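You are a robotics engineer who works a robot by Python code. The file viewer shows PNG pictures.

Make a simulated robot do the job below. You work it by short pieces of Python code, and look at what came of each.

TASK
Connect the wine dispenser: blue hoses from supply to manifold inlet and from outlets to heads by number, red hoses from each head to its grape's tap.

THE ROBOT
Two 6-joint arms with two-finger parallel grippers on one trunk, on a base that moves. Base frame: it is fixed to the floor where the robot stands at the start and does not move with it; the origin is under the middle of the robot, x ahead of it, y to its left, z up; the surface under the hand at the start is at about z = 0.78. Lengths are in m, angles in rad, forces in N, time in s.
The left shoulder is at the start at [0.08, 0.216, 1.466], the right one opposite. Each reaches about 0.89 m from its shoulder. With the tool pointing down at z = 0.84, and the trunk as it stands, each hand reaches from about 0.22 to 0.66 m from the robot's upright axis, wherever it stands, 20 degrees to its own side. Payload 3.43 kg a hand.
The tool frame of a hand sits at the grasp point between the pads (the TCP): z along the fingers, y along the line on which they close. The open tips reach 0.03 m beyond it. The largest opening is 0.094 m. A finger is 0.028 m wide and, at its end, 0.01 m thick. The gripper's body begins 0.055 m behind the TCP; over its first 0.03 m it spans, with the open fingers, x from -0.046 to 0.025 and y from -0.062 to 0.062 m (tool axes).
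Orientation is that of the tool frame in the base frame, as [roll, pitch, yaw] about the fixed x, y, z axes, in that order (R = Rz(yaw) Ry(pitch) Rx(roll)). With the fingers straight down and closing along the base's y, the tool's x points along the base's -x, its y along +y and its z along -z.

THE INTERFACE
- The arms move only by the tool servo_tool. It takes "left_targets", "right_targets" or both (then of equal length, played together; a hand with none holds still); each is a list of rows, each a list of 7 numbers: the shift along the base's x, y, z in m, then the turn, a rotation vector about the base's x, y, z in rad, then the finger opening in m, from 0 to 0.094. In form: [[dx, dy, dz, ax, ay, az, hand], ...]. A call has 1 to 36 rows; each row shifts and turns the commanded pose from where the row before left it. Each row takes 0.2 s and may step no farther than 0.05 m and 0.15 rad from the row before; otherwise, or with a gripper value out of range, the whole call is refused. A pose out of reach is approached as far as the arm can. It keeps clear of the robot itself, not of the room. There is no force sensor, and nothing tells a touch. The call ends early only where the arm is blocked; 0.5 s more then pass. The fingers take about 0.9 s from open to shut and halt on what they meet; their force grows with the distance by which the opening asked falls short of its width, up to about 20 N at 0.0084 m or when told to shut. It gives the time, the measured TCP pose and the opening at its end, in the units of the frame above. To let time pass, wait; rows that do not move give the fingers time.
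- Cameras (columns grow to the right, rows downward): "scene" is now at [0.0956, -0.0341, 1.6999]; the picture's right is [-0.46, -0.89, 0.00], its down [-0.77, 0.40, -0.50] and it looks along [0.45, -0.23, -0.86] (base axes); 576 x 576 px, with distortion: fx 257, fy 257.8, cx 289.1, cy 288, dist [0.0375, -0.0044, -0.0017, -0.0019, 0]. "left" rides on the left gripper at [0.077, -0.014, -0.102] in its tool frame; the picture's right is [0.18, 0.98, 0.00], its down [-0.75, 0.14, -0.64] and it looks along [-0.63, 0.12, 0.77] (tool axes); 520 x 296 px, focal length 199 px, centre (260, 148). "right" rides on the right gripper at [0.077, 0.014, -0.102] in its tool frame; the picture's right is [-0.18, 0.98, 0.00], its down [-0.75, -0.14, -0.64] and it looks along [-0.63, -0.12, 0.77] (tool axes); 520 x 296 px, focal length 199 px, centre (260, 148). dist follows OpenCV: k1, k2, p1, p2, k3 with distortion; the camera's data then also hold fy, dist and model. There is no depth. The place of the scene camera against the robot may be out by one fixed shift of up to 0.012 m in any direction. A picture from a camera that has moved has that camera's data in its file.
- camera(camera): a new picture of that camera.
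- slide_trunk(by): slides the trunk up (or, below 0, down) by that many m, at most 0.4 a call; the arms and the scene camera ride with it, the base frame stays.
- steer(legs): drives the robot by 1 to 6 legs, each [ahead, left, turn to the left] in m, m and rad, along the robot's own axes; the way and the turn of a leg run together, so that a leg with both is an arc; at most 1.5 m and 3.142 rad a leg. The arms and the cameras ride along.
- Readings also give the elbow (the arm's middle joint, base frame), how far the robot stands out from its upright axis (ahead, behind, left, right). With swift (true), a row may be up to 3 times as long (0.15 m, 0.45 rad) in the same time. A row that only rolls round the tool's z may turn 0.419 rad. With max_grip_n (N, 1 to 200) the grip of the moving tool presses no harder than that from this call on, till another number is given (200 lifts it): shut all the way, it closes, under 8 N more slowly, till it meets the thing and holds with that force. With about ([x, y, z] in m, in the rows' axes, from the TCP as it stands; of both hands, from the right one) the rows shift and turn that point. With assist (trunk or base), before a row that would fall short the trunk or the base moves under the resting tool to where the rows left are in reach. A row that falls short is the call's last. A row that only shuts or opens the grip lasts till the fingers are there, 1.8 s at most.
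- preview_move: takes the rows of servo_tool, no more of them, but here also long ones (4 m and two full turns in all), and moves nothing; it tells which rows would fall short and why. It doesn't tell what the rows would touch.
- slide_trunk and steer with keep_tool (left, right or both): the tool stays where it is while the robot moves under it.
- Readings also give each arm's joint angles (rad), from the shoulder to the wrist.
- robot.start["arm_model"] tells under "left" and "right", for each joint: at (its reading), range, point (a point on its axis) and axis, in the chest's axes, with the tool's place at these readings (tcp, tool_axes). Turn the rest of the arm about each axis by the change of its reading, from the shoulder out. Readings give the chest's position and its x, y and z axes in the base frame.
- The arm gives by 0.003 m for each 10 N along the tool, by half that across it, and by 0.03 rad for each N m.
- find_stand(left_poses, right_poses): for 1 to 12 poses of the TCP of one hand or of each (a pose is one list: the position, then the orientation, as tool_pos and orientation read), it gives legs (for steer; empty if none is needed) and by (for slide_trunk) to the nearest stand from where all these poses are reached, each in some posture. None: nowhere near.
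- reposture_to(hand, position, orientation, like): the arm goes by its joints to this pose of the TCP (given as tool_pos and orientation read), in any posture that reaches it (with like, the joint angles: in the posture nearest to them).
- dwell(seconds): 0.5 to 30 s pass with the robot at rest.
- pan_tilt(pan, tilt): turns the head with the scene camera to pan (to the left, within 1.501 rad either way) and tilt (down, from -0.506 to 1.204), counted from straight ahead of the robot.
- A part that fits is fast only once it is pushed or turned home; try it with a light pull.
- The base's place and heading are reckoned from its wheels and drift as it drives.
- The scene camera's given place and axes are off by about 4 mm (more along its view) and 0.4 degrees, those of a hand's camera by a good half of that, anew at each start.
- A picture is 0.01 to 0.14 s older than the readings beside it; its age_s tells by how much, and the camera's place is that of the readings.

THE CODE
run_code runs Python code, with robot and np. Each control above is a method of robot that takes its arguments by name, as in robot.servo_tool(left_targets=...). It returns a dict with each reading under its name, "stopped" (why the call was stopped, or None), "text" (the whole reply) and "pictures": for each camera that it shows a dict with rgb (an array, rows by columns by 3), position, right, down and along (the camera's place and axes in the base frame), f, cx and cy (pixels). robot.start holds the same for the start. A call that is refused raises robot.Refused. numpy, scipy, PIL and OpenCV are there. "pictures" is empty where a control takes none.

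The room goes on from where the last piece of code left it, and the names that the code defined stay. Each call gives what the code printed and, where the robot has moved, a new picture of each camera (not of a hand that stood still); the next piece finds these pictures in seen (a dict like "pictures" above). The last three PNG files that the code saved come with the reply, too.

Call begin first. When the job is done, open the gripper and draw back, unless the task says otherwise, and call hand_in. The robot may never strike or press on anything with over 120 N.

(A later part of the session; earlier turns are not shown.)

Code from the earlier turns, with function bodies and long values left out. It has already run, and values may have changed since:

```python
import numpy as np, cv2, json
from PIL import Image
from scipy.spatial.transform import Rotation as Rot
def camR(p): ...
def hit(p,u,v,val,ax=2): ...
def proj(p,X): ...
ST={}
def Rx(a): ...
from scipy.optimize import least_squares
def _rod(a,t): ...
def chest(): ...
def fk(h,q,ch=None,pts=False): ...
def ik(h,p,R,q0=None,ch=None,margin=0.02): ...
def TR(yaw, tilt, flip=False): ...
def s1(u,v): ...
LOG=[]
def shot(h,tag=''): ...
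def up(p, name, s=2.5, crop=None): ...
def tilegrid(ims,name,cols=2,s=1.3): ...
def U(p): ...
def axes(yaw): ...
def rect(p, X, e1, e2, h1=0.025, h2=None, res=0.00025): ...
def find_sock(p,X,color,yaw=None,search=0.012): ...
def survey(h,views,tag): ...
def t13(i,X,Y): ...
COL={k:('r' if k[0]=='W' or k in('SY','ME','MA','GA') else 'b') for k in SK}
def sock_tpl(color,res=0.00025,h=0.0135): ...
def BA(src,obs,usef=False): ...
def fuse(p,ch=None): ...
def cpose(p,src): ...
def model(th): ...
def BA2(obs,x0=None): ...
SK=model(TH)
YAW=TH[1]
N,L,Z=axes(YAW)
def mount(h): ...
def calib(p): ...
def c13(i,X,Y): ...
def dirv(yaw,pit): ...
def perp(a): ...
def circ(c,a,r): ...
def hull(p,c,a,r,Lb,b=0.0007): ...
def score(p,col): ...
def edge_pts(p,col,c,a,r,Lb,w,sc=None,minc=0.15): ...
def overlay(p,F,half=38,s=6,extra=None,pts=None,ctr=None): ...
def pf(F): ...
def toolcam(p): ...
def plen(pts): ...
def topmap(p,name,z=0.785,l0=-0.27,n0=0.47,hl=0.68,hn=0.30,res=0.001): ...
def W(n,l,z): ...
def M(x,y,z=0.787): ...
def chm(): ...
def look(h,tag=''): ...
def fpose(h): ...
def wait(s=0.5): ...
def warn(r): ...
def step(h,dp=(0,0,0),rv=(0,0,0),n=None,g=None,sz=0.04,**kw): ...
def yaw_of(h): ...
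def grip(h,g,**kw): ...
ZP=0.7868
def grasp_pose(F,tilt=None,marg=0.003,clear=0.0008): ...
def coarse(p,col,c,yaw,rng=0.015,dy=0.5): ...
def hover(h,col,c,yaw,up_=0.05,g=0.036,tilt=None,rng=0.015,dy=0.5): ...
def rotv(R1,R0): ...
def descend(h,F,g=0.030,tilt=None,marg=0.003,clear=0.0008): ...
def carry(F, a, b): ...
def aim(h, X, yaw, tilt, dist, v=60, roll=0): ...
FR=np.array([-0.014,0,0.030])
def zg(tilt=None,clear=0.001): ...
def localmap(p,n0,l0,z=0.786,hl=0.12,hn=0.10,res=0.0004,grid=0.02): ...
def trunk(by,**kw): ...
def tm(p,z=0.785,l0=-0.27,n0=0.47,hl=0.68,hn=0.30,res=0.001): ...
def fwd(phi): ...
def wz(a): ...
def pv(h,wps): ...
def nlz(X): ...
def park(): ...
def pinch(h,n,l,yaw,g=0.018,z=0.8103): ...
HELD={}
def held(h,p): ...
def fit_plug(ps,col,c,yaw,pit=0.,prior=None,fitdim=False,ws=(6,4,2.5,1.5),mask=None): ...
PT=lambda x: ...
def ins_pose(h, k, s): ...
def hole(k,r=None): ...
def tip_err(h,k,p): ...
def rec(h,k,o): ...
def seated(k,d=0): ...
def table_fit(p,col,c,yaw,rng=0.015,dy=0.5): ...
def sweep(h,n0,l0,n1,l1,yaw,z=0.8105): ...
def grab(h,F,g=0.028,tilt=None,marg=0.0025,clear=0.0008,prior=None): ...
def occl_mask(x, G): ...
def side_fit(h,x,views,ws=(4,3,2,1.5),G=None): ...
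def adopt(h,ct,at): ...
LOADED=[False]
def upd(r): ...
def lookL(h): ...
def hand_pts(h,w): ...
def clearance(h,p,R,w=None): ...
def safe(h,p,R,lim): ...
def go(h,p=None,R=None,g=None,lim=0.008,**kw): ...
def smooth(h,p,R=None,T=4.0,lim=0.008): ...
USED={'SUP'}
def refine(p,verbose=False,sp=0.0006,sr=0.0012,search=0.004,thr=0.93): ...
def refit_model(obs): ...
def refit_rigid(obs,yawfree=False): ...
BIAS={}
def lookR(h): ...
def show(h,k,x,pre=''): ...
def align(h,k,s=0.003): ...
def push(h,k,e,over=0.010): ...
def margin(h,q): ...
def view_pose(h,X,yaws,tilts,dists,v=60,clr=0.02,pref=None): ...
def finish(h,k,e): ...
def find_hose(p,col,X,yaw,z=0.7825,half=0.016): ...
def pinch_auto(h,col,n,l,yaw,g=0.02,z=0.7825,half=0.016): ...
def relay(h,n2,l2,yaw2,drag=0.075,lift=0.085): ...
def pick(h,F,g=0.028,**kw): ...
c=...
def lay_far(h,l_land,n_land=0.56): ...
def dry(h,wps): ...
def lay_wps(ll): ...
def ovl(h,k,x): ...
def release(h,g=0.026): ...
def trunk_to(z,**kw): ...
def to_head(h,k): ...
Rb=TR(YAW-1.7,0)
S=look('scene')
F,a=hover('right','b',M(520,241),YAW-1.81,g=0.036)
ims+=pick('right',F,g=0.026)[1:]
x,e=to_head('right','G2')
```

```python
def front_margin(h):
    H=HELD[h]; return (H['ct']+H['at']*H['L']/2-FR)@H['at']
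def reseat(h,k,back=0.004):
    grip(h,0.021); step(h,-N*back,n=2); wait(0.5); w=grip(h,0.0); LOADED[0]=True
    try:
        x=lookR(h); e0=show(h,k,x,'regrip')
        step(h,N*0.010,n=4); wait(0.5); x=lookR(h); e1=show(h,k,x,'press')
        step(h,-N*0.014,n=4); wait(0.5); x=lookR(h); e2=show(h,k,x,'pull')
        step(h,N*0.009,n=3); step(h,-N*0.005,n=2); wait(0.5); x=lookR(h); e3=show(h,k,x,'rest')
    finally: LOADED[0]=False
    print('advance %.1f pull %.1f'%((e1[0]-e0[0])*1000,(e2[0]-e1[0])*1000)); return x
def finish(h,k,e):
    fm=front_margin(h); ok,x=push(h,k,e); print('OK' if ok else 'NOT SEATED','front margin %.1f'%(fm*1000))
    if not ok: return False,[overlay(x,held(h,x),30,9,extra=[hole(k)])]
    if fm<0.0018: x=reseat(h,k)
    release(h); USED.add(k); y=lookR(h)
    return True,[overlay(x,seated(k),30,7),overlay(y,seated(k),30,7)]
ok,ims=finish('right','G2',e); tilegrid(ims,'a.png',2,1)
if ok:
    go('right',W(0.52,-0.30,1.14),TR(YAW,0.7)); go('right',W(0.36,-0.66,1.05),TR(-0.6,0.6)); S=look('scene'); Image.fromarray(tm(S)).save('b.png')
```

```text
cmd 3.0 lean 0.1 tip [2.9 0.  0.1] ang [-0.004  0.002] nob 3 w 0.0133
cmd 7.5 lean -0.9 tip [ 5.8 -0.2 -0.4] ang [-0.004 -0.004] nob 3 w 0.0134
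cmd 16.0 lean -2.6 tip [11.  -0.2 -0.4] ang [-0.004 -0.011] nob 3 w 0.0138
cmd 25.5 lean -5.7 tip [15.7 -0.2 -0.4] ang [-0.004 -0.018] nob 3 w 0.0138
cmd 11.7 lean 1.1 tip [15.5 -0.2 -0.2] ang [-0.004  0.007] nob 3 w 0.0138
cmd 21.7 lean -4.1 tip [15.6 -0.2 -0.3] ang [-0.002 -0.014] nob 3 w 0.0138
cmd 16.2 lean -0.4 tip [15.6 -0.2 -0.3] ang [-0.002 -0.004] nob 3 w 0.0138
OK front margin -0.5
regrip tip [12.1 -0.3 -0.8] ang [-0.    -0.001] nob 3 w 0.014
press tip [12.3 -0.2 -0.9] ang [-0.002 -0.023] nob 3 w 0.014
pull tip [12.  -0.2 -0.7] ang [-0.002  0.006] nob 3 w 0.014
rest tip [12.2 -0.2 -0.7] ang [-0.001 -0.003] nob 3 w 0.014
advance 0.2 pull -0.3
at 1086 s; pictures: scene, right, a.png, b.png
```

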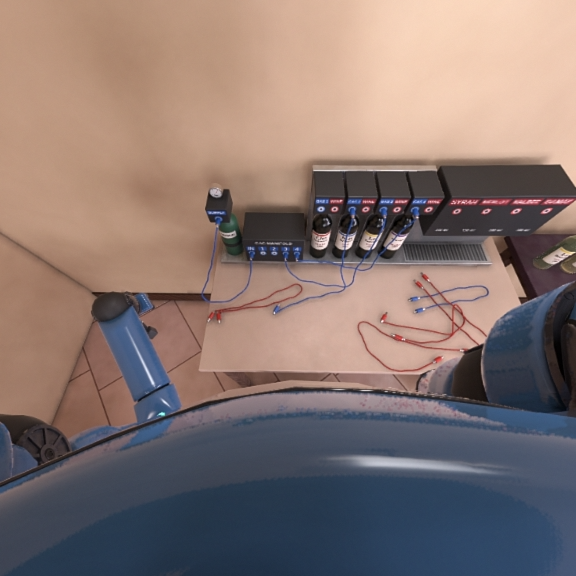

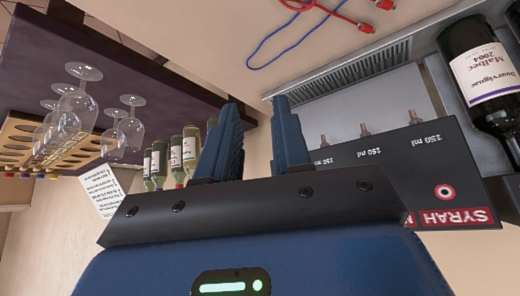

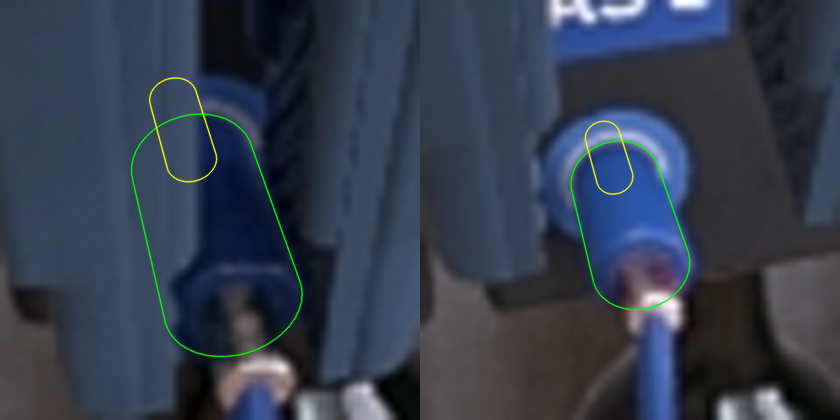

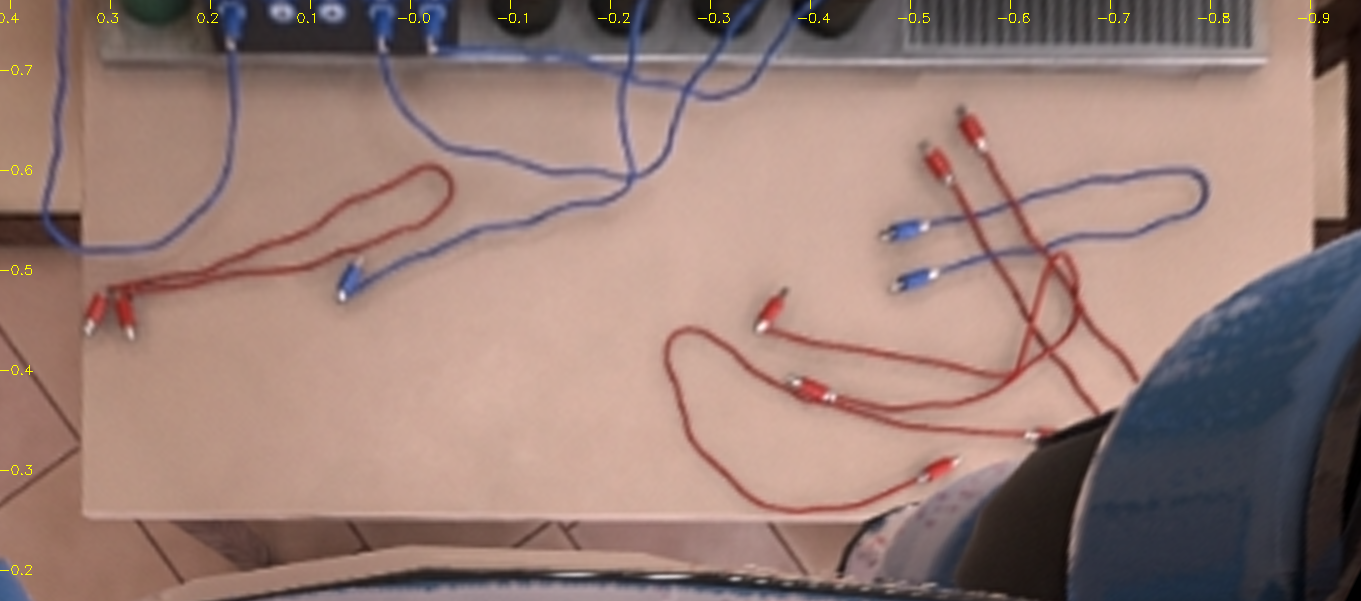

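```python
trunk_to(1.46)
go('right',W(0.40,-0.3,1.0),TR(YAW+0.3,0.4)); go('right',W(0.45,-0.02,0.93),TR(YAW+1.8,0.1))
X,y=pinch_auto('right','b',0.512,0.0,YAW+2.05,g=0.017,half=0.012)
relay('right',0.44,-0.07,YAW+1.8)
c=W(0.44,-0.07,ZP)+dirv(YAW+1.8,0)*0.10
F,a=hover('right','b',c,YAW+1.8,g=0.06,rng=0.025,up_=0.06); tilegrid([overlay(a,F,60,5)],'a.png',1,1)
```

```text
chest z 1.4603 [-0.791, 0.049]
!! ["right hand out of reach, approached as far as the arm can: row 9 (row 9: the arm would meet the robot's body; short by 0.018 m and 0.035 rad)"]
Traceback (most recent call last):
  File "code106", line 3, in <module>
    go('right',W(0.40,-0.3,1.0),TR(YAW+0.3,0.4)); go('right',W(0.45,-0.02,0.93),TR(YAW+1.8,0.1))
    ~~^^^^^^^^^^^^^^^^^^^^^^^^^^^^^^^^^^^^^^^^^^
  File "code66", line 23, in go
    p0,R0_=fpose(h); safe(h,p0 if p is None else p,R0_ if R is None else R,lim); return _go(h,p,R,g,**kw)
                                                                                        ~~~^^^^^^^^^^^^^^
  File "code24", line 42, in go
    if warn(r): raise RuntimeError('move fell short')
                ^^^^^^^^^^^^^^^^^^^^^^^^^^^^^^^^^^^^^
RuntimeError: move fell short
at 1090 s; pictures: scene, right, left
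```

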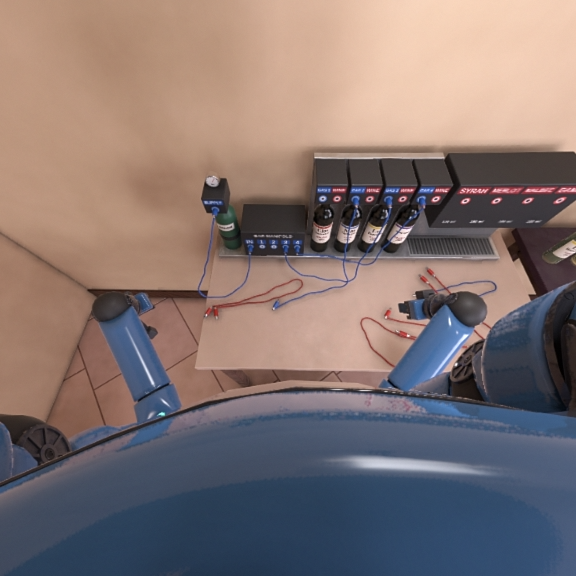

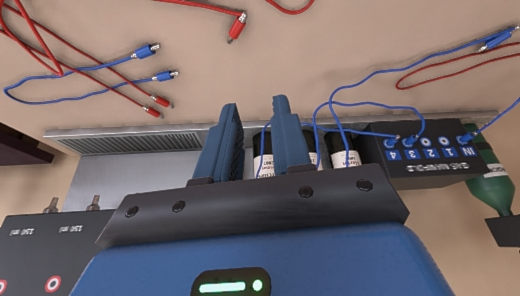

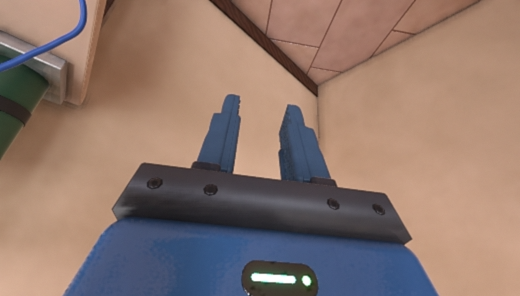

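```python
wait(0.5); go('right',W(0.48,-0.28,1.0),TR(YAW+0.1,0.3)); go('right',W(0.46,-0.02,0.93),TR(YAW+1.8,0.1))
X,y=pinch_auto('right','b',0.512,0.0,YAW+2.05,g=0.017,half=0.012)
relay('right',0.44,-0.07,YAW+1.8)
c=W(0.44,-0.07,ZP)+dirv(YAW+1.8,0)*0.10
F,a=hover('right','b',c,YAW+1.8,g=0.06,rng=0.025,up_=0.06); tilegrid([overlay(a,F,60,5)],'a.png',1,1)
```

```text
hose [ 0.5102 -0.0009  0.7825] yaw 1.84 score 0.4 dev 0.0003
w 0.004
c [ 0.3914 -0.064   0.7868] yaw 1.141 pit 0.000 r 0.0073 L 0.0256 n 0 med 9.00
at 1118 s; pictures: scene, right, a.png
```

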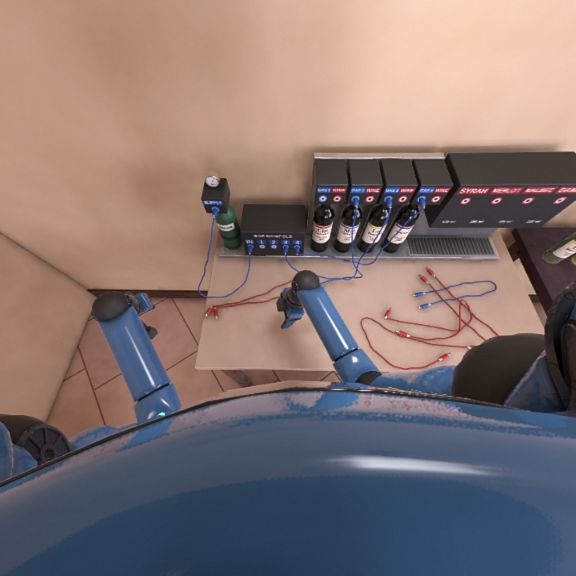

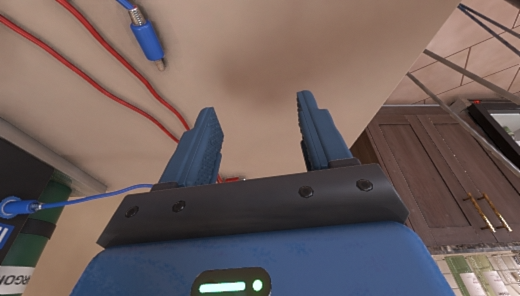

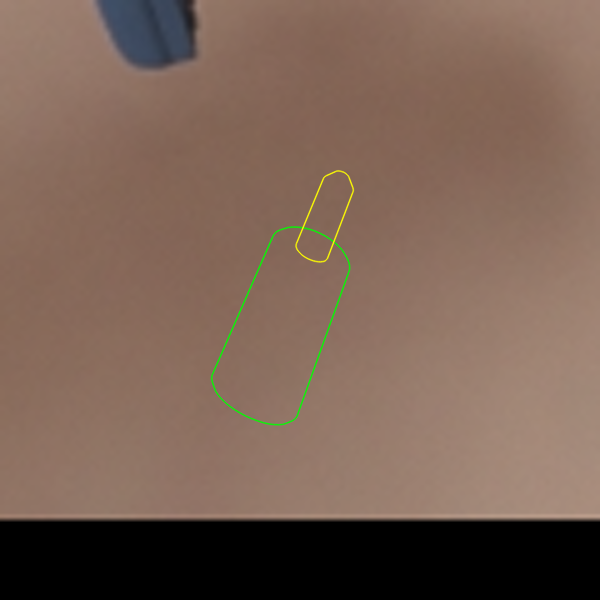

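```python
def from_px(p,col,c,t):
    X=hit(p,*c,ZP); T=hit(p,*t,ZP); F=table_fit(p,col,X,np.arctan2(T[1]-X[1],T[0]-X[0]),0.006,0.2); pf(F); return F
F=from_px(a,'b',(147,40),(162,67))
F,a=hover('right','b',F['c'],F['yaw'],g=0.04,rng=0.005,dy=0.2)
tilegrid([overlay(a,F,60,5)],'a.png',1,1)
```

```text
c [ 0.4962 -0.0778  0.7868] yaw 1.471 pit -0.000 r 0.0073 L 0.0256 n 93 med 0.05
c [ 0.497  -0.0777  0.7868] yaw 1.470 pit -0.001 r 0.0073 L 0.0256 n 68 med 0.06
at 1120 s; pictures: scene, right, a.png
```

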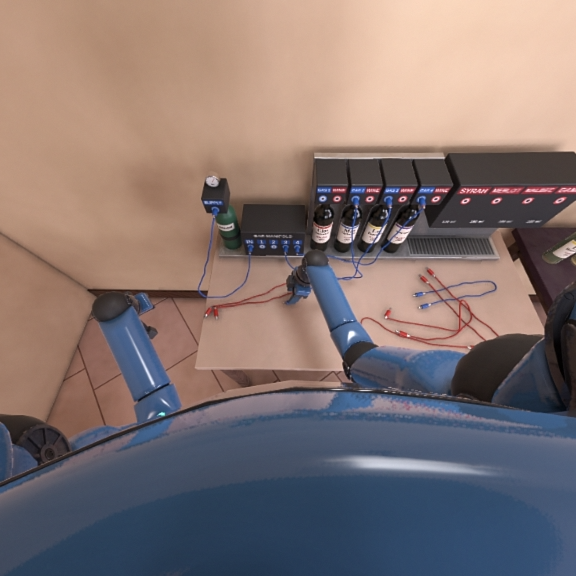

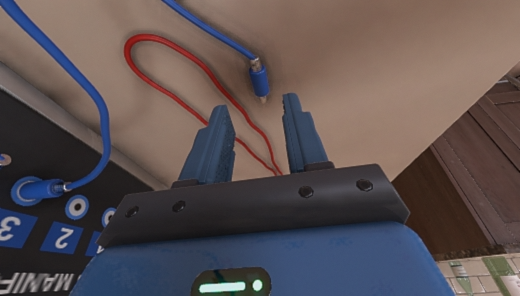

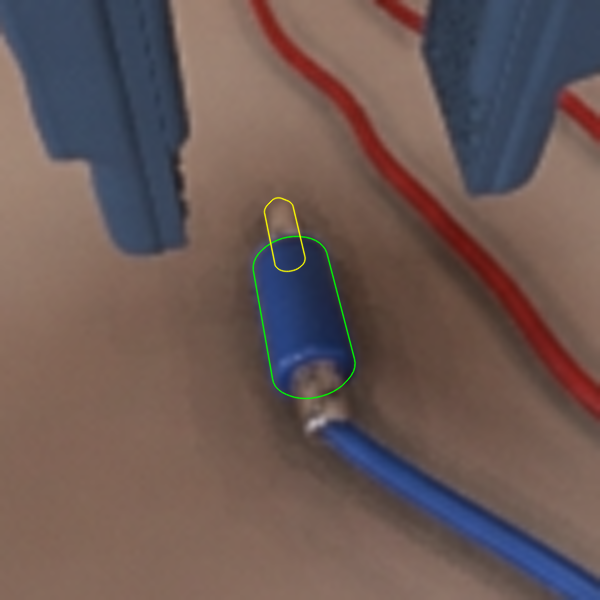

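```python
def cal_bias(p):
    c=calib(p); c['position']=c['position']-BIAS[p['hand']]; c['ftp']=c['ftp']-BIAS[p['hand']]; return c
_U=set(USED); USED.clear()
REF={i:refine(cal_bias(LOG[i])) for i in range(24) if LOG[i]['hand']}
USED.update(_U)
LAB={}
src=dict(IN=2,M1=2,M2=2,M3=3,M4=2,G1=14,W1=12,G2=14,W2=14,G3=23,W3=21,G4=14,W4=17,SY=21,ME=21,MA=20,GA=18)
ims=[]
for k,i in src.items():
    up_=0.030 if k in('IN','M1','M2','M3','M4') else (0.031 if k[0] in 'GW' and k!='GA' else 0.038)
    hw=0.018 if k not in('SY','ME','MA','GA') else 0.030
    X=SK[k]+Z*up_; t=rect(REF[i],X,-L,-Z,hw,0.013,0.0004); LAB[k]=dict(up=up_,hw=hw,t=t.astype(np.float32)); ims.append(t)
print({i:REF[i]['nob'] for i in set(src.values())})
tilegrid(ims,'a.png',6,1.4)
```

```text
{2: 4, 3: 5, 12: 3, 14: 5, 17: 5, 18: 2, 20: 4, 21: 6, 23: 4}
at 1120 s; pictures: a.png
```

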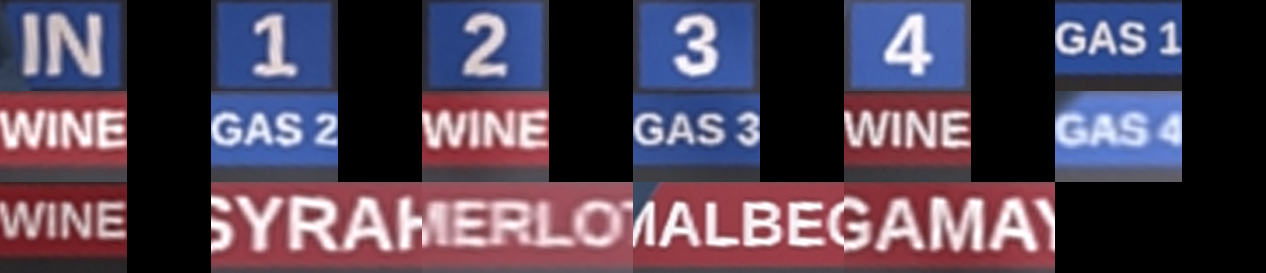

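```python
def find_lab(p,k,search=0.004):
    B=LAB[k]; X=SK[k]+Z*B['up']; res=0.0004
    c=(X-p['position'])@camR(p).T
    if c[2]<0.03: return None
    uv=proj(p,X+np.array([[1],[-1]])*L*B['hw']); H,Wd=p['rgb'].shape[:2]
    if not(uv[:,0].min()>4 and uv[:,0].max()<Wd-4 and 10<uv[:,1].min() and uv[:,1].max()<H-10): return None
    im=rect(p,X,-L,-Z,B['hw']+search,0.013+search,res).astype(np.float32)
    m=cv2.matchTemplate(np.ascontiguousarray(im[...,1]),np.ascontiguousarray(B['t'][...,1]),cv2.TM_CCOEFF_NORMED); j,i=np.unravel_index(m.argmax(),m.shape)
    if not(0<i<m.shape[1]-1 and 0<j<m.shape[0]-1): return None
    di=(m[j,i-1]-m[j,i+1])/(2*(m[j,i-1]-2*m[j,i]+m[j,i+1])); dj=(m[j-1,i]-m[j+1,i])/(2*(m[j-1,i]-2*m[j,i]+m[j+1,i]))
    Y=X+(i+di-(m.shape[1]-1)/2)*res*(-L)+(j+dj-(m.shape[0]-1)/2)*res*(-Z)
    return proj(p,Y),float(m[j,i]),X
def refine(p,verbose=False,sp=0.0006,sr=0.0012,search=0.004,thr=0.93,socks=True,labs=True):
    ob=[]
    for k,X in SK.items():
        if np.linalg.norm(X-p['position'])>0.33: continue
        if socks and k not in USED:
            f=find_sock(p,X,COL[k],search=search)
            if f and f[1]>thr: ob.append((k,X,f[0],0.15))
        if labs and k in LAB:
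            f=find_lab(p,k,search)
            if f and f[1]>0.88: ob.append(('l'+k,f[2],f[0],0.3))
    q=dict(p); q['nob']=len(ob)
    if not ob: return q
    t,Rm=mount(p['hand'])
    def mk(x):
        tR=Rot.from_rotvec(x[3:]).as_matrix()@p['ftR']; tp=p['ftp']+x[:3]; R=tR@Rm
        q.update(position=tp+tR@t,right=R[:,0],down=R[:,1],along=R[:,2],ftp=tp,ftR=tR); return q
    def res(x):
        c=mk(x); return np.r_[np.concatenate([(proj(c,X)-uv)/s for k,X,uv,s in ob]),x[:3]/sp,x[3:]/sr]
    s=least_squares(res,np.zeros(6),x_scale=0.001); mk(s.x)
    if verbose: print([o[0] for o in ob],np.round(nlz(s.x[:3])*1000,1),s.x[3:],'res',np.round(np.abs(s.fun[:-6]).max(),2))
    return q
USED.clear()
for i in [153,155]+[p['id'] for p in LOG if p['hand']=='right' and p['w']<0.015 and abs(p['tp']@N-0.665)<0.01][::4]:
    c=cal_bias(LOG[i]); refine(c,True,labs=False); refine(c,True,socks=False)
USED.update(_U)
ims=pick('right',F,g=0.024,marg=0.004)
smooth('right',W(0.50,0.05,0.93),TR(YAW+0.5,0.3),2.4,lim=0); trunk_to(1.385,keep_tool='right')
p,R=ins_pose('right','M2',0.05); smooth('right',p+Z*0.02,R,2.4); x,e=align('right','M2')
ims.append(ovl('right','M2',x)); tilegrid(ims,'a.png',3,1)
```

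```text
['M1', 'M2', 'M3', 'M4'] [0.1 0.4 0.3] [ 0.0005 -0.0001 -0.0005] res 0.55
['lM2', 'lM3'] [0.3 0.2 0.1] [ 0.0001 -0.      0.0002] res 0.54
['M1', 'M2', 'M3', 'M4'] [-0.5  0.4 -0.4] [ 0.0007 -0.     -0.0008] res 0.56
['lM1', 'lM2', 'lM3'] [-0.2  0.2 -0.4] [ 0.0007 -0.0001 -0.0003] res 1.07
['M1', 'M2', 'M3'] [0.2 0.2 0.2] [ 0.     -0.0001 -0.0001] res 0.42
['lM1', 'lM2'] [0.1 0.  0.3] [ 0.0001 -0.0001 -0.    ] res 0.22
['W2', 'G3', 'W3', 'SY', 'ME'] [-0.5  0.2 -0.4] [ 0.0008  0.     -0.0007] res 0.36
['lW2', 'lG3', 'lSY', 'lME'] [-0.4 -0.1 -0.4] [ 0.0003  0.     -0.0007] res 0.35
['M1', 'M2'] [0.2 0.  0.9] [ 0.0003 -0.0002 -0.    ] res 0.43
['lIN', 'lM1'] [0.2 0.2 0.9] [ 0.0004 -0.0002 -0.0001] res 0.29
['W1', 'G2', 'W2', 'W4', 'SY'] [ 0.  -0.5 -0.8] [-0.0007  0.0002 -0.0008] res 0.37
['lG2', 'lW2', 'lG4', 'lW4'] [ 0.1 -0.6 -0.8] [0.     0.0001 0.    ] res 0.6
['G1', 'W1', 'W3'] [ 0.4  0.  -0.3] [ 0.0007 -0.0001 -0.0005] res 0.37
['lG1', 'lW1', 'lG3', 'lW3', 'lG4'] [ 0.4  0.  -0.3] [ 0.0007 -0.0001 -0.0003] res 0.54
c [ 0.4968 -0.0778  0.7868] yaw 1.467 pit -0.000 r 0.0073 L 0.0256 n 70 med 0.08
c [ 0.4961 -0.0772  0.7868] yaw 1.460 pit 0.000 r 0.0073 L 0.0256 n 70 med 0.07
err [0.001  0.0012 0.005 ]
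err [-0.0002  0.     -0.    ]
c [ 0.4974 -0.0776  0.7868] yaw 1.461 pit 0.000 r 0.0073 L 0.0256 n 72 med 0.22
w 0.0135 ct [-0.0049 -0.0016  0.029 ] at [-0.9564 -0.0039  0.2921]
w 0.0135
chest z 1.3837 [-0.716, 0.124]
 tip [-21.7  -1.8   1. ] ang [-0.004 -0.006] nob 1 w 0.0135
 tip [-11.2   1.9   0.2] ang [0.006 0.002] nob 1 w 0.0135
 tip [-3.5  0.1  1.7] ang [0.005 0.001] nob 2 w 0.0135
 tip [-3.9 -0.8 -0.3] ang [0.004 0.003] nob 2 w 0.0135
at 1144 s; pictures: scene, right, left, a.png
```

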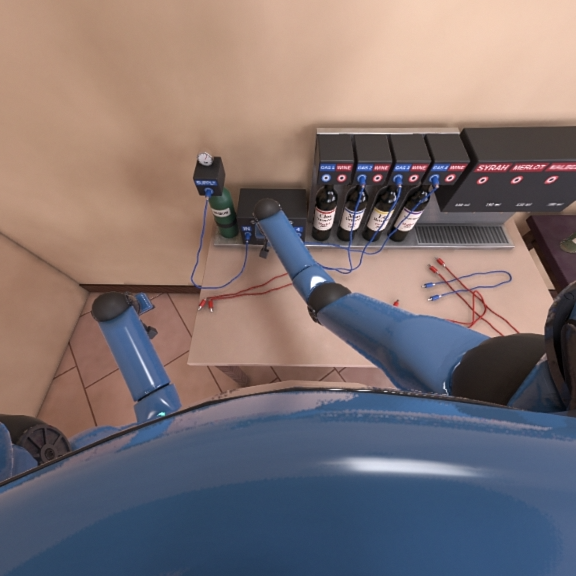

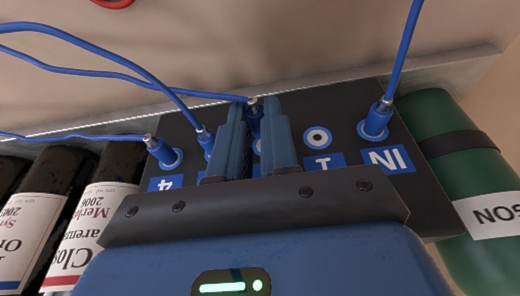

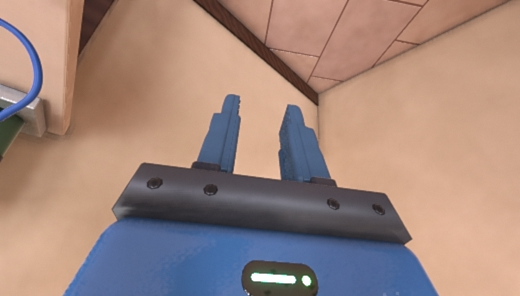

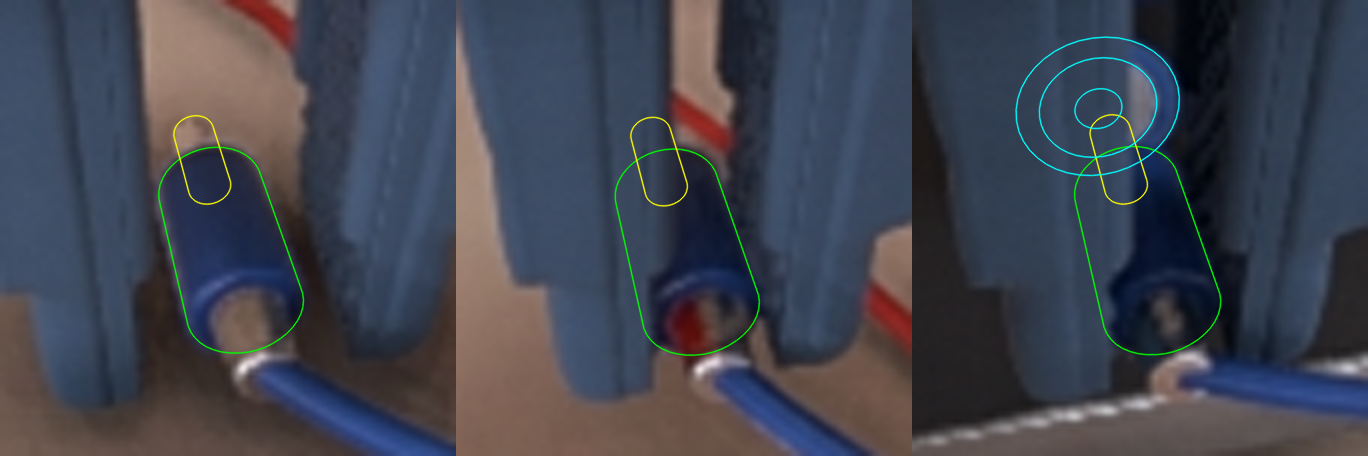

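```python
ok,ims=finish('right','M2',e); tilegrid(ims,'a.png',2,1)
if ok:
    go('right',W(0.48,0.0,1.02),TR(YAW,0.5)); trunk_to(1.46); go('right',W(0.48,-0.45,1.0),TR(YAW-0.3,0.3),g=0.094)
    go('right',W(0.52,-0.58,0.90),TR(YAW-0.2,0.0)); a=look('right')
    go('right',W(0.42,-0.58,0.90),TR(YAW-0.2,0.0)); b=look('right')
    tilegrid([U(a)[90:],U(b)[90:]],'c.png',1,2.4)
```

```text
cmd 3.0 lean 0.2 tip [ 2.6 -0.   0.5] ang [0.005 0.003] nob 3 w 0.0135
cmd 7.5 lean -0.6 tip [ 5.8 -0.   0.1] ang [ 0.005 -0.002] nob 4 w 0.0135
cmd 16.0 lean -1.6 tip [10.8 -0.  -0. ] ang [ 0.006 -0.008] nob 4 w 0.0135
cmd 25.5 lean -2.6 tip [15.5  0.  -0.4] ang [ 0.004 -0.018] nob 4 w 0.0135
cmd 11.5 lean 2.9 tip [15.5 -0.   0.3] ang [0.004 0.01 ] nob 4 w 0.0135
cmd 21.5 lean -0.8 tip [15.6  0.   0.1] ang [ 0.005 -0.007] nob 4 w 0.0135
cmd 16.0 lean 1.3 tip [15.5  0.   0.2] ang [0.005 0.005] nob 4 w 0.0135
OK front margin 2.5
chest z 1.4602 [-0.792, 0.048]
at 1169 s; pictures: scene, right, left, a.png, c.png
```

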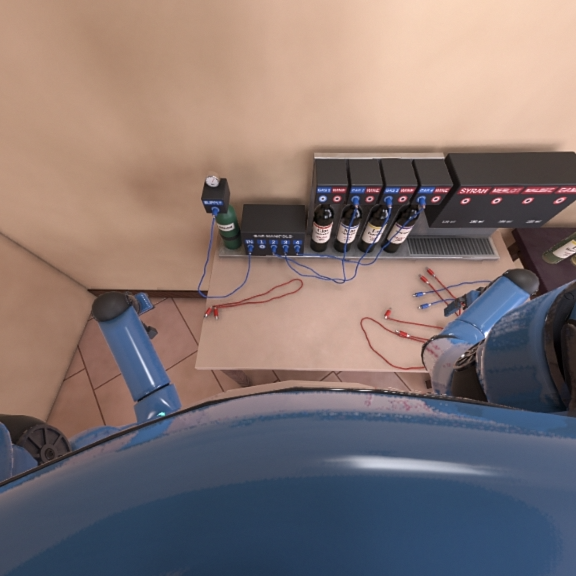

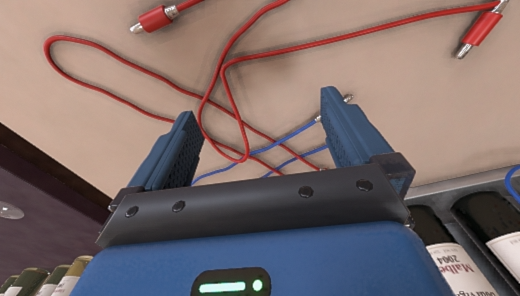

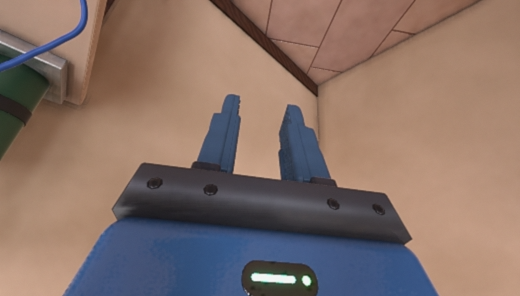

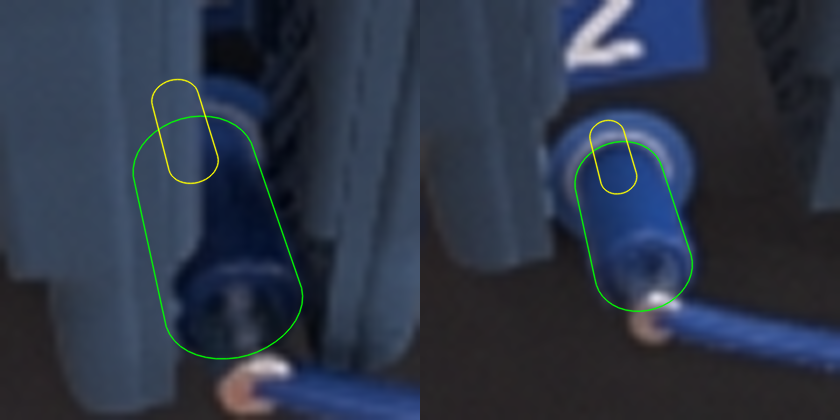

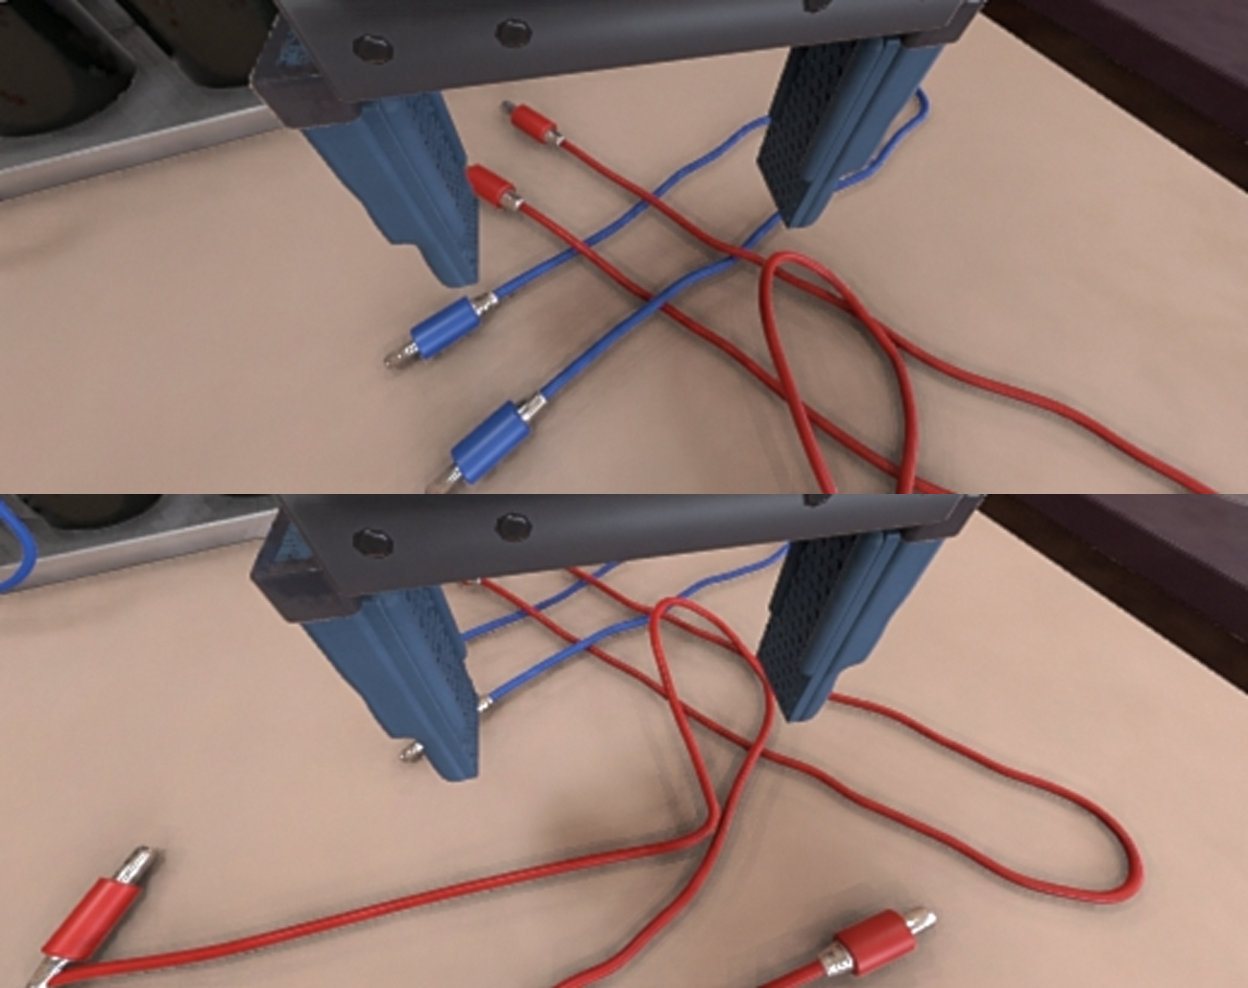

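```python
go('right',W(0.48,-0.50,0.92),TR(YAW+1.6,0.3),g=0.036)
F,a=hover('right','b',M(914,280),YAW+1.9,g=0.036); ims=[overlay(a,F)]
assert F['med']<0.3 and F['n']>55
ims+=pick('right',F,marg=0.004)[1:]
smooth('right',W(0.50,-0.54,1.0),TR(YAW+0.8,0.45),3,lim=0); S1_=look('scene')
smooth('right',W(0.52,-0.58,1.25),TR(YAW-0.1,0.9),4); S2_=look('scene')
tilegrid(ims,'a.png',2,1); tilegrid([x['rgb'][220:380,340:560] for x in(S1_,S2_)],'b.png',2,3)
```

```text
c [ 0.4064 -0.5826  0.7868] yaw 1.727 pit -0.001 r 0.0073 L 0.0256 n 74 med 0.11
Traceback (most recent call last):
  File "code90", line 4, in pick
    F,a=hover(h,F['col'],F['c'],F['yaw'],g=0.034,rng=0.005,dy=0.2,up_=0.045)
        ~~~~~^^^^^^^^^^^^^^^^^^^^^^^^^^^^^^^^^^^^^^^^^^^^^^^^^^^^^^^^^^^^^^^
  File "code24", line 73, in hover
    go(h,p+Z*up_,R,g); a=look(h); F=table_fit(a,col,c,yaw,rng,dy); pf(F); return F,a
    ~~^^^^^^^^^^^^^^^
  File "code66", line 23, in go
    p0,R0_=fpose(h); safe(h,p0 if p is None else p,R0_ if R is None else R,lim); return _go(h,p,R,g,**kw)
                                                                                        ~~~^^^^^^^^^^^^^^
  File "code24", line 40, in go
    if e>0.001: raise RuntimeError('unreachable row %d/%d e=%.4f q=%s'%(k,len(rows),e,q))
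                ^^^^^^^^^^^^^^^^^^^^^^^^^^^^^^^^^^^^^^^^^^^^^^^^^^^^^^^^^^^^^^^^^^^^^^^^^
RuntimeError: unreachable row 0/1 e=0.0018 q=[ 0.9143  0.836   0.      0.2178  0.1466 -1.3182 -2.697 ]
at 1175 s; pictures: scene, right
```

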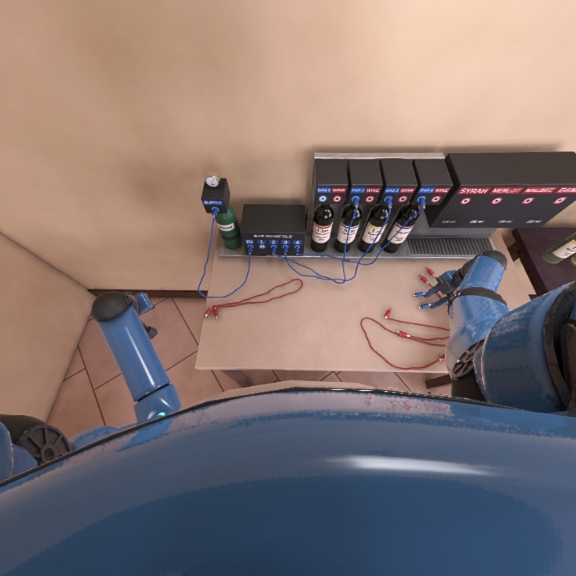

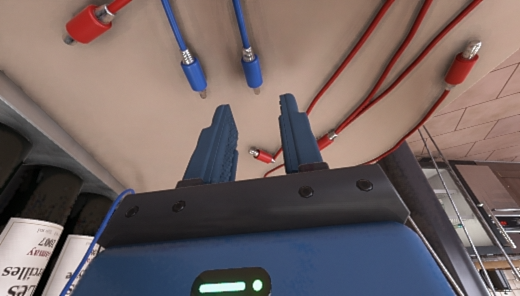

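```python
step('right',Z*0.03); wait(0.5); trunk_to(1.37,keep_tool='both')
ims+=pick('right',F,marg=0.004)[1:]
smooth('right',W(0.50,-0.54,0.95),TR(YAW+0.8,0.4),3,lim=0); trunk_to(1.50,keep_tool='both'); S1_=look('scene')
smooth('right',W(0.52,-0.58,1.25),TR(YAW-0.1,0.9),4); S2_=look('scene')
tilegrid(ims,'a.png',2,1); tilegrid([x['rgb'][220:380,340:560] for x in(S1_,S2_)],'b.png',2,3)
```

```text
chest z 1.3714 [-0.703, 0.137]
c [ 0.4065 -0.5829  0.7868] yaw 1.730 pit -0.002 r 0.0073 L 0.0256 n 70 med 0.11
c [ 0.4062 -0.5817  0.7868] yaw 1.727 pit -0.002 r 0.0073 L 0.0256 n 70 med 0.12
err [0.0008 0.0007 0.0025]
err [ 0.0017 -0.0007 -0.0003]
c [ 0.4069 -0.5823  0.7868] yaw 1.724 pit -0.002 r 0.0073 L 0.0256 n 71 med 0.19
w 0.0135 ct [-0.0055  0.0008  0.029 ] at [-0.9543 -0.0068  0.2987]
w 0.0135
chest z 1.4999 [-0.831, 0.009]
at 1199 s; pictures: scene, right, a.png, b.png
```

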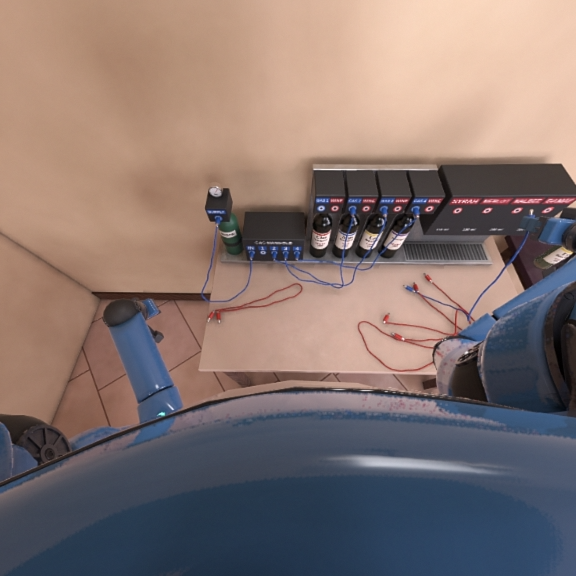

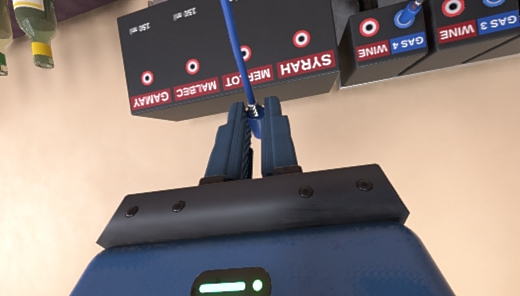

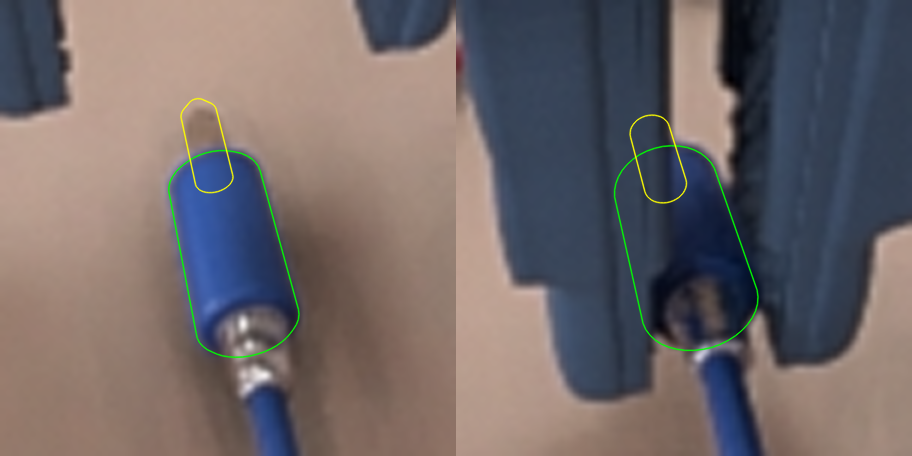

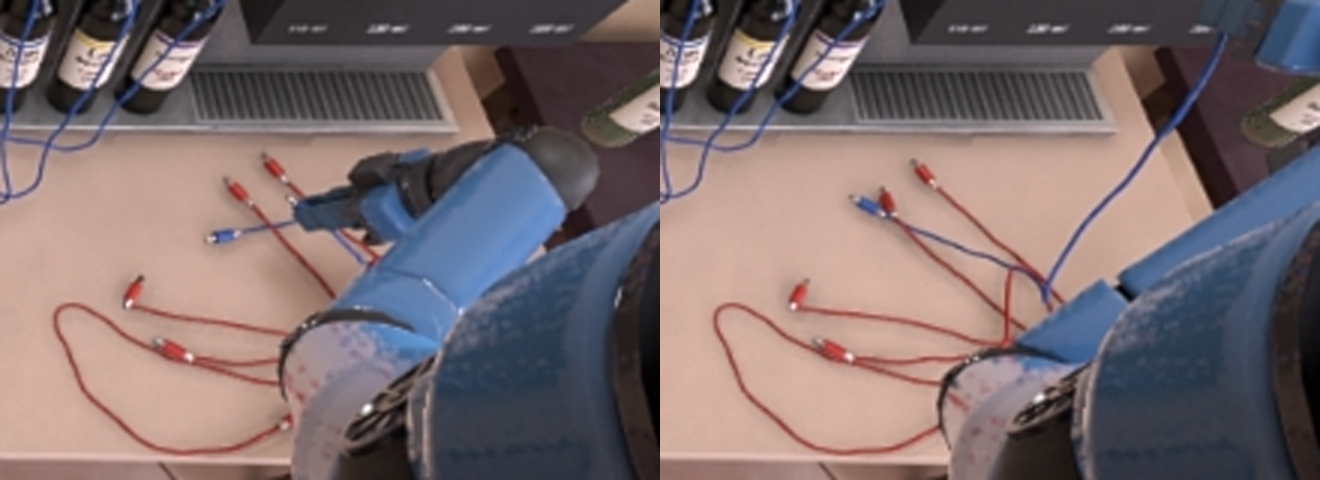

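```python
wps=[(W(0.53,-0.55,1.50),TR(YAW-0.35,1.35),4),(W(0.545,-0.43,1.48),TR(YAW-0.3,1.25),3),(W(0.545,-0.42,1.45),TR(YAW-0.3,1.2),1.2),(W(0.555,-0.28,1.35),TR(YAW-0.15,1.0),3),(W(0.50,-0.05,1.16),TR(YAW+0.1,0.7),3.6),(W(0.47,0.14,1.08),TR(YAW+0.3,0.5),3)]
dry('right',[w[:2] for w in wps]); SS=[]
for i,(p,R,T) in enumerate(wps):
    smooth('right',p,R,T)
    if i in(0,1): wait(1)
    if i in(0,3,5): SS.append(look('scene'))
p,R=ins_pose('right','G1',0.05); smooth('right',p,R,3); SS.append(look('scene')); x,e=align('right','G1')
tilegrid([s['rgb'][220:380,240:540] for s in SS],'b.png',2,2.2); tilegrid([ovl('right','G1',x)],'a.png',1,1)
```

```text
tip [-24.    0.7  -1. ] ang [-0.002 -0.001] nob 3 w 0.0135
 tip [-12.    0.2   1.1] ang [-0.    -0.002] nob 3 w 0.0135
 tip [-3.5 -0.6  0.7] ang [-0.001 -0.   ] nob 4 w 0.0135
at 1234 s; pictures: scene, right, b.png, a.png
```

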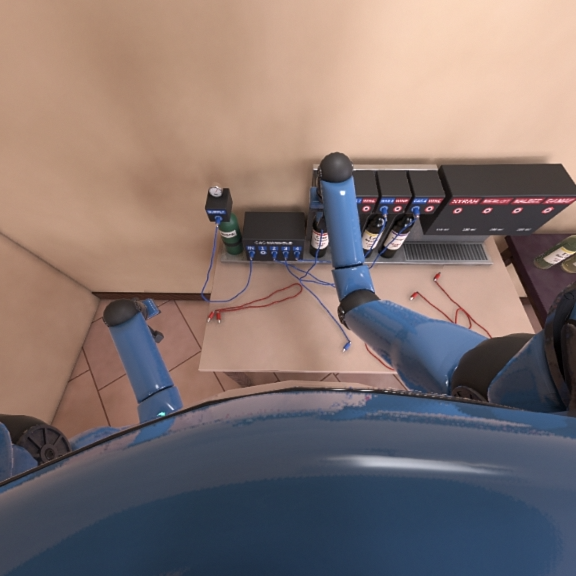

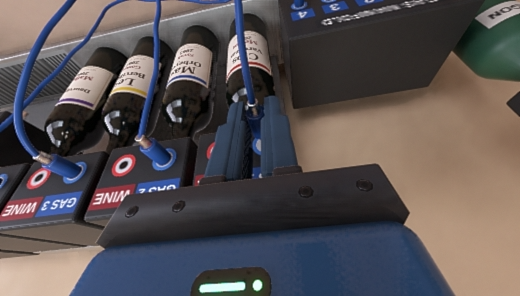

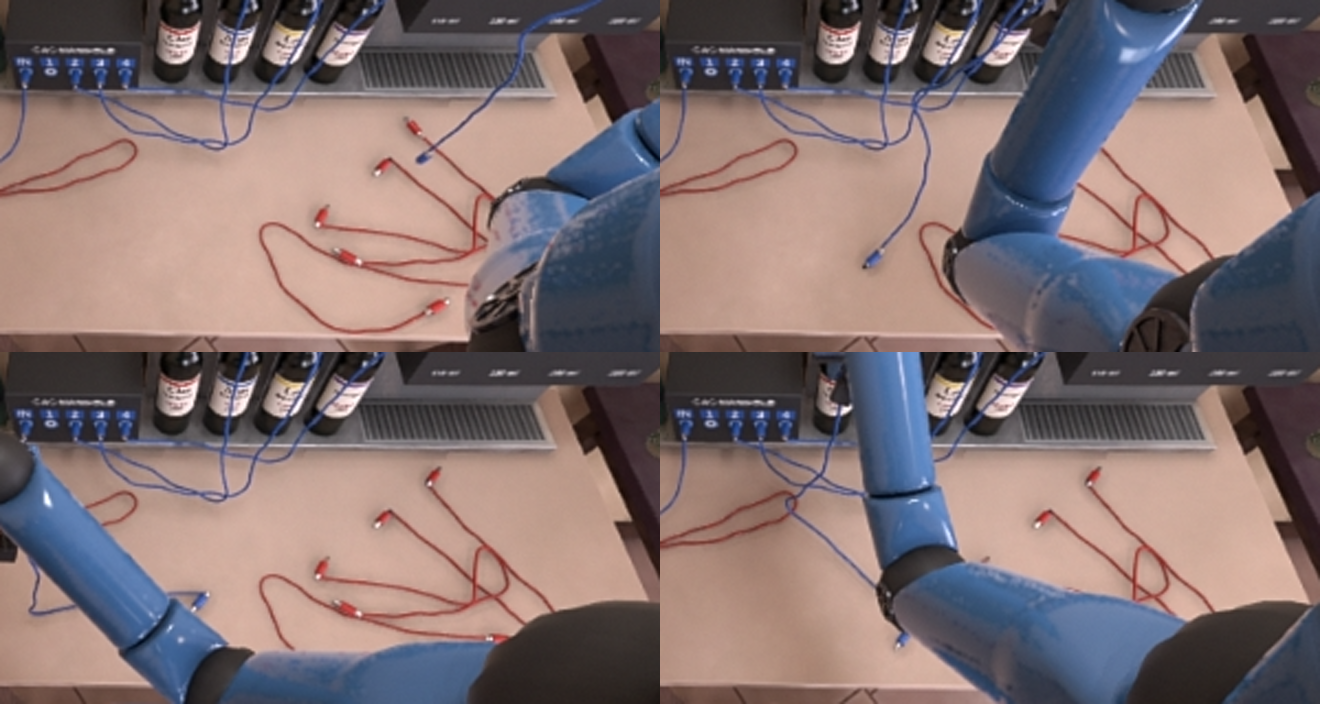

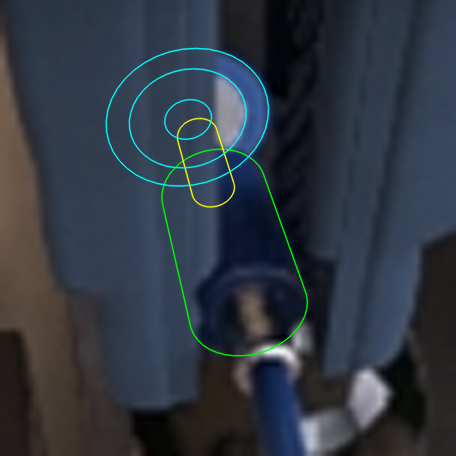

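```python
ok,ims=finish('right','G1',e); tilegrid(ims,'a.png',2,1)
if ok:
    go('right',W(0.52,-0.25,1.14),TR(YAW,0.7)); go('right',W(0.40,-0.66,1.05),TR(-0.6,0.6)); S=look('scene'); Image.fromarray(tm(S)).save('b.png')
```

```text
cmd 3.0 lean 0.1 tip [ 3.4 -0.6  0.1] ang [-0.001 -0.001] nob 3 w 0.0135
cmd 7.5 lean -1.0 tip [ 6.  -0.4  0.5] ang [-0.003 -0.003] nob 4 w 0.0135
cmd 16.0 lean -4.4 tip [10.9  0.   0.5] ang [-0.005 -0.01 ] nob 4 w 0.0135
cmd 25.5 lean -5.3 tip [16.  -0.2  0.1] ang [-0.002 -0.018] nob 4 w 0.0135
cmd 12.0 lean 1.1 tip [16.2 -0.5  0. ] ang [-0.004  0.007] nob 4 w 0.0135
cmd 22.0 lean -3.2 tip [15.7  0.1  0.2] ang [-0.001 -0.012] nob 4 w 0.0135
cmd 16.5 lean -2.2 tip [16.  -0.3  0.1] ang [-0.002  0.   ] nob 4 w 0.0135
OK front margin 3.2
at 1254 s; pictures: scene, right, a.png, b.png
```

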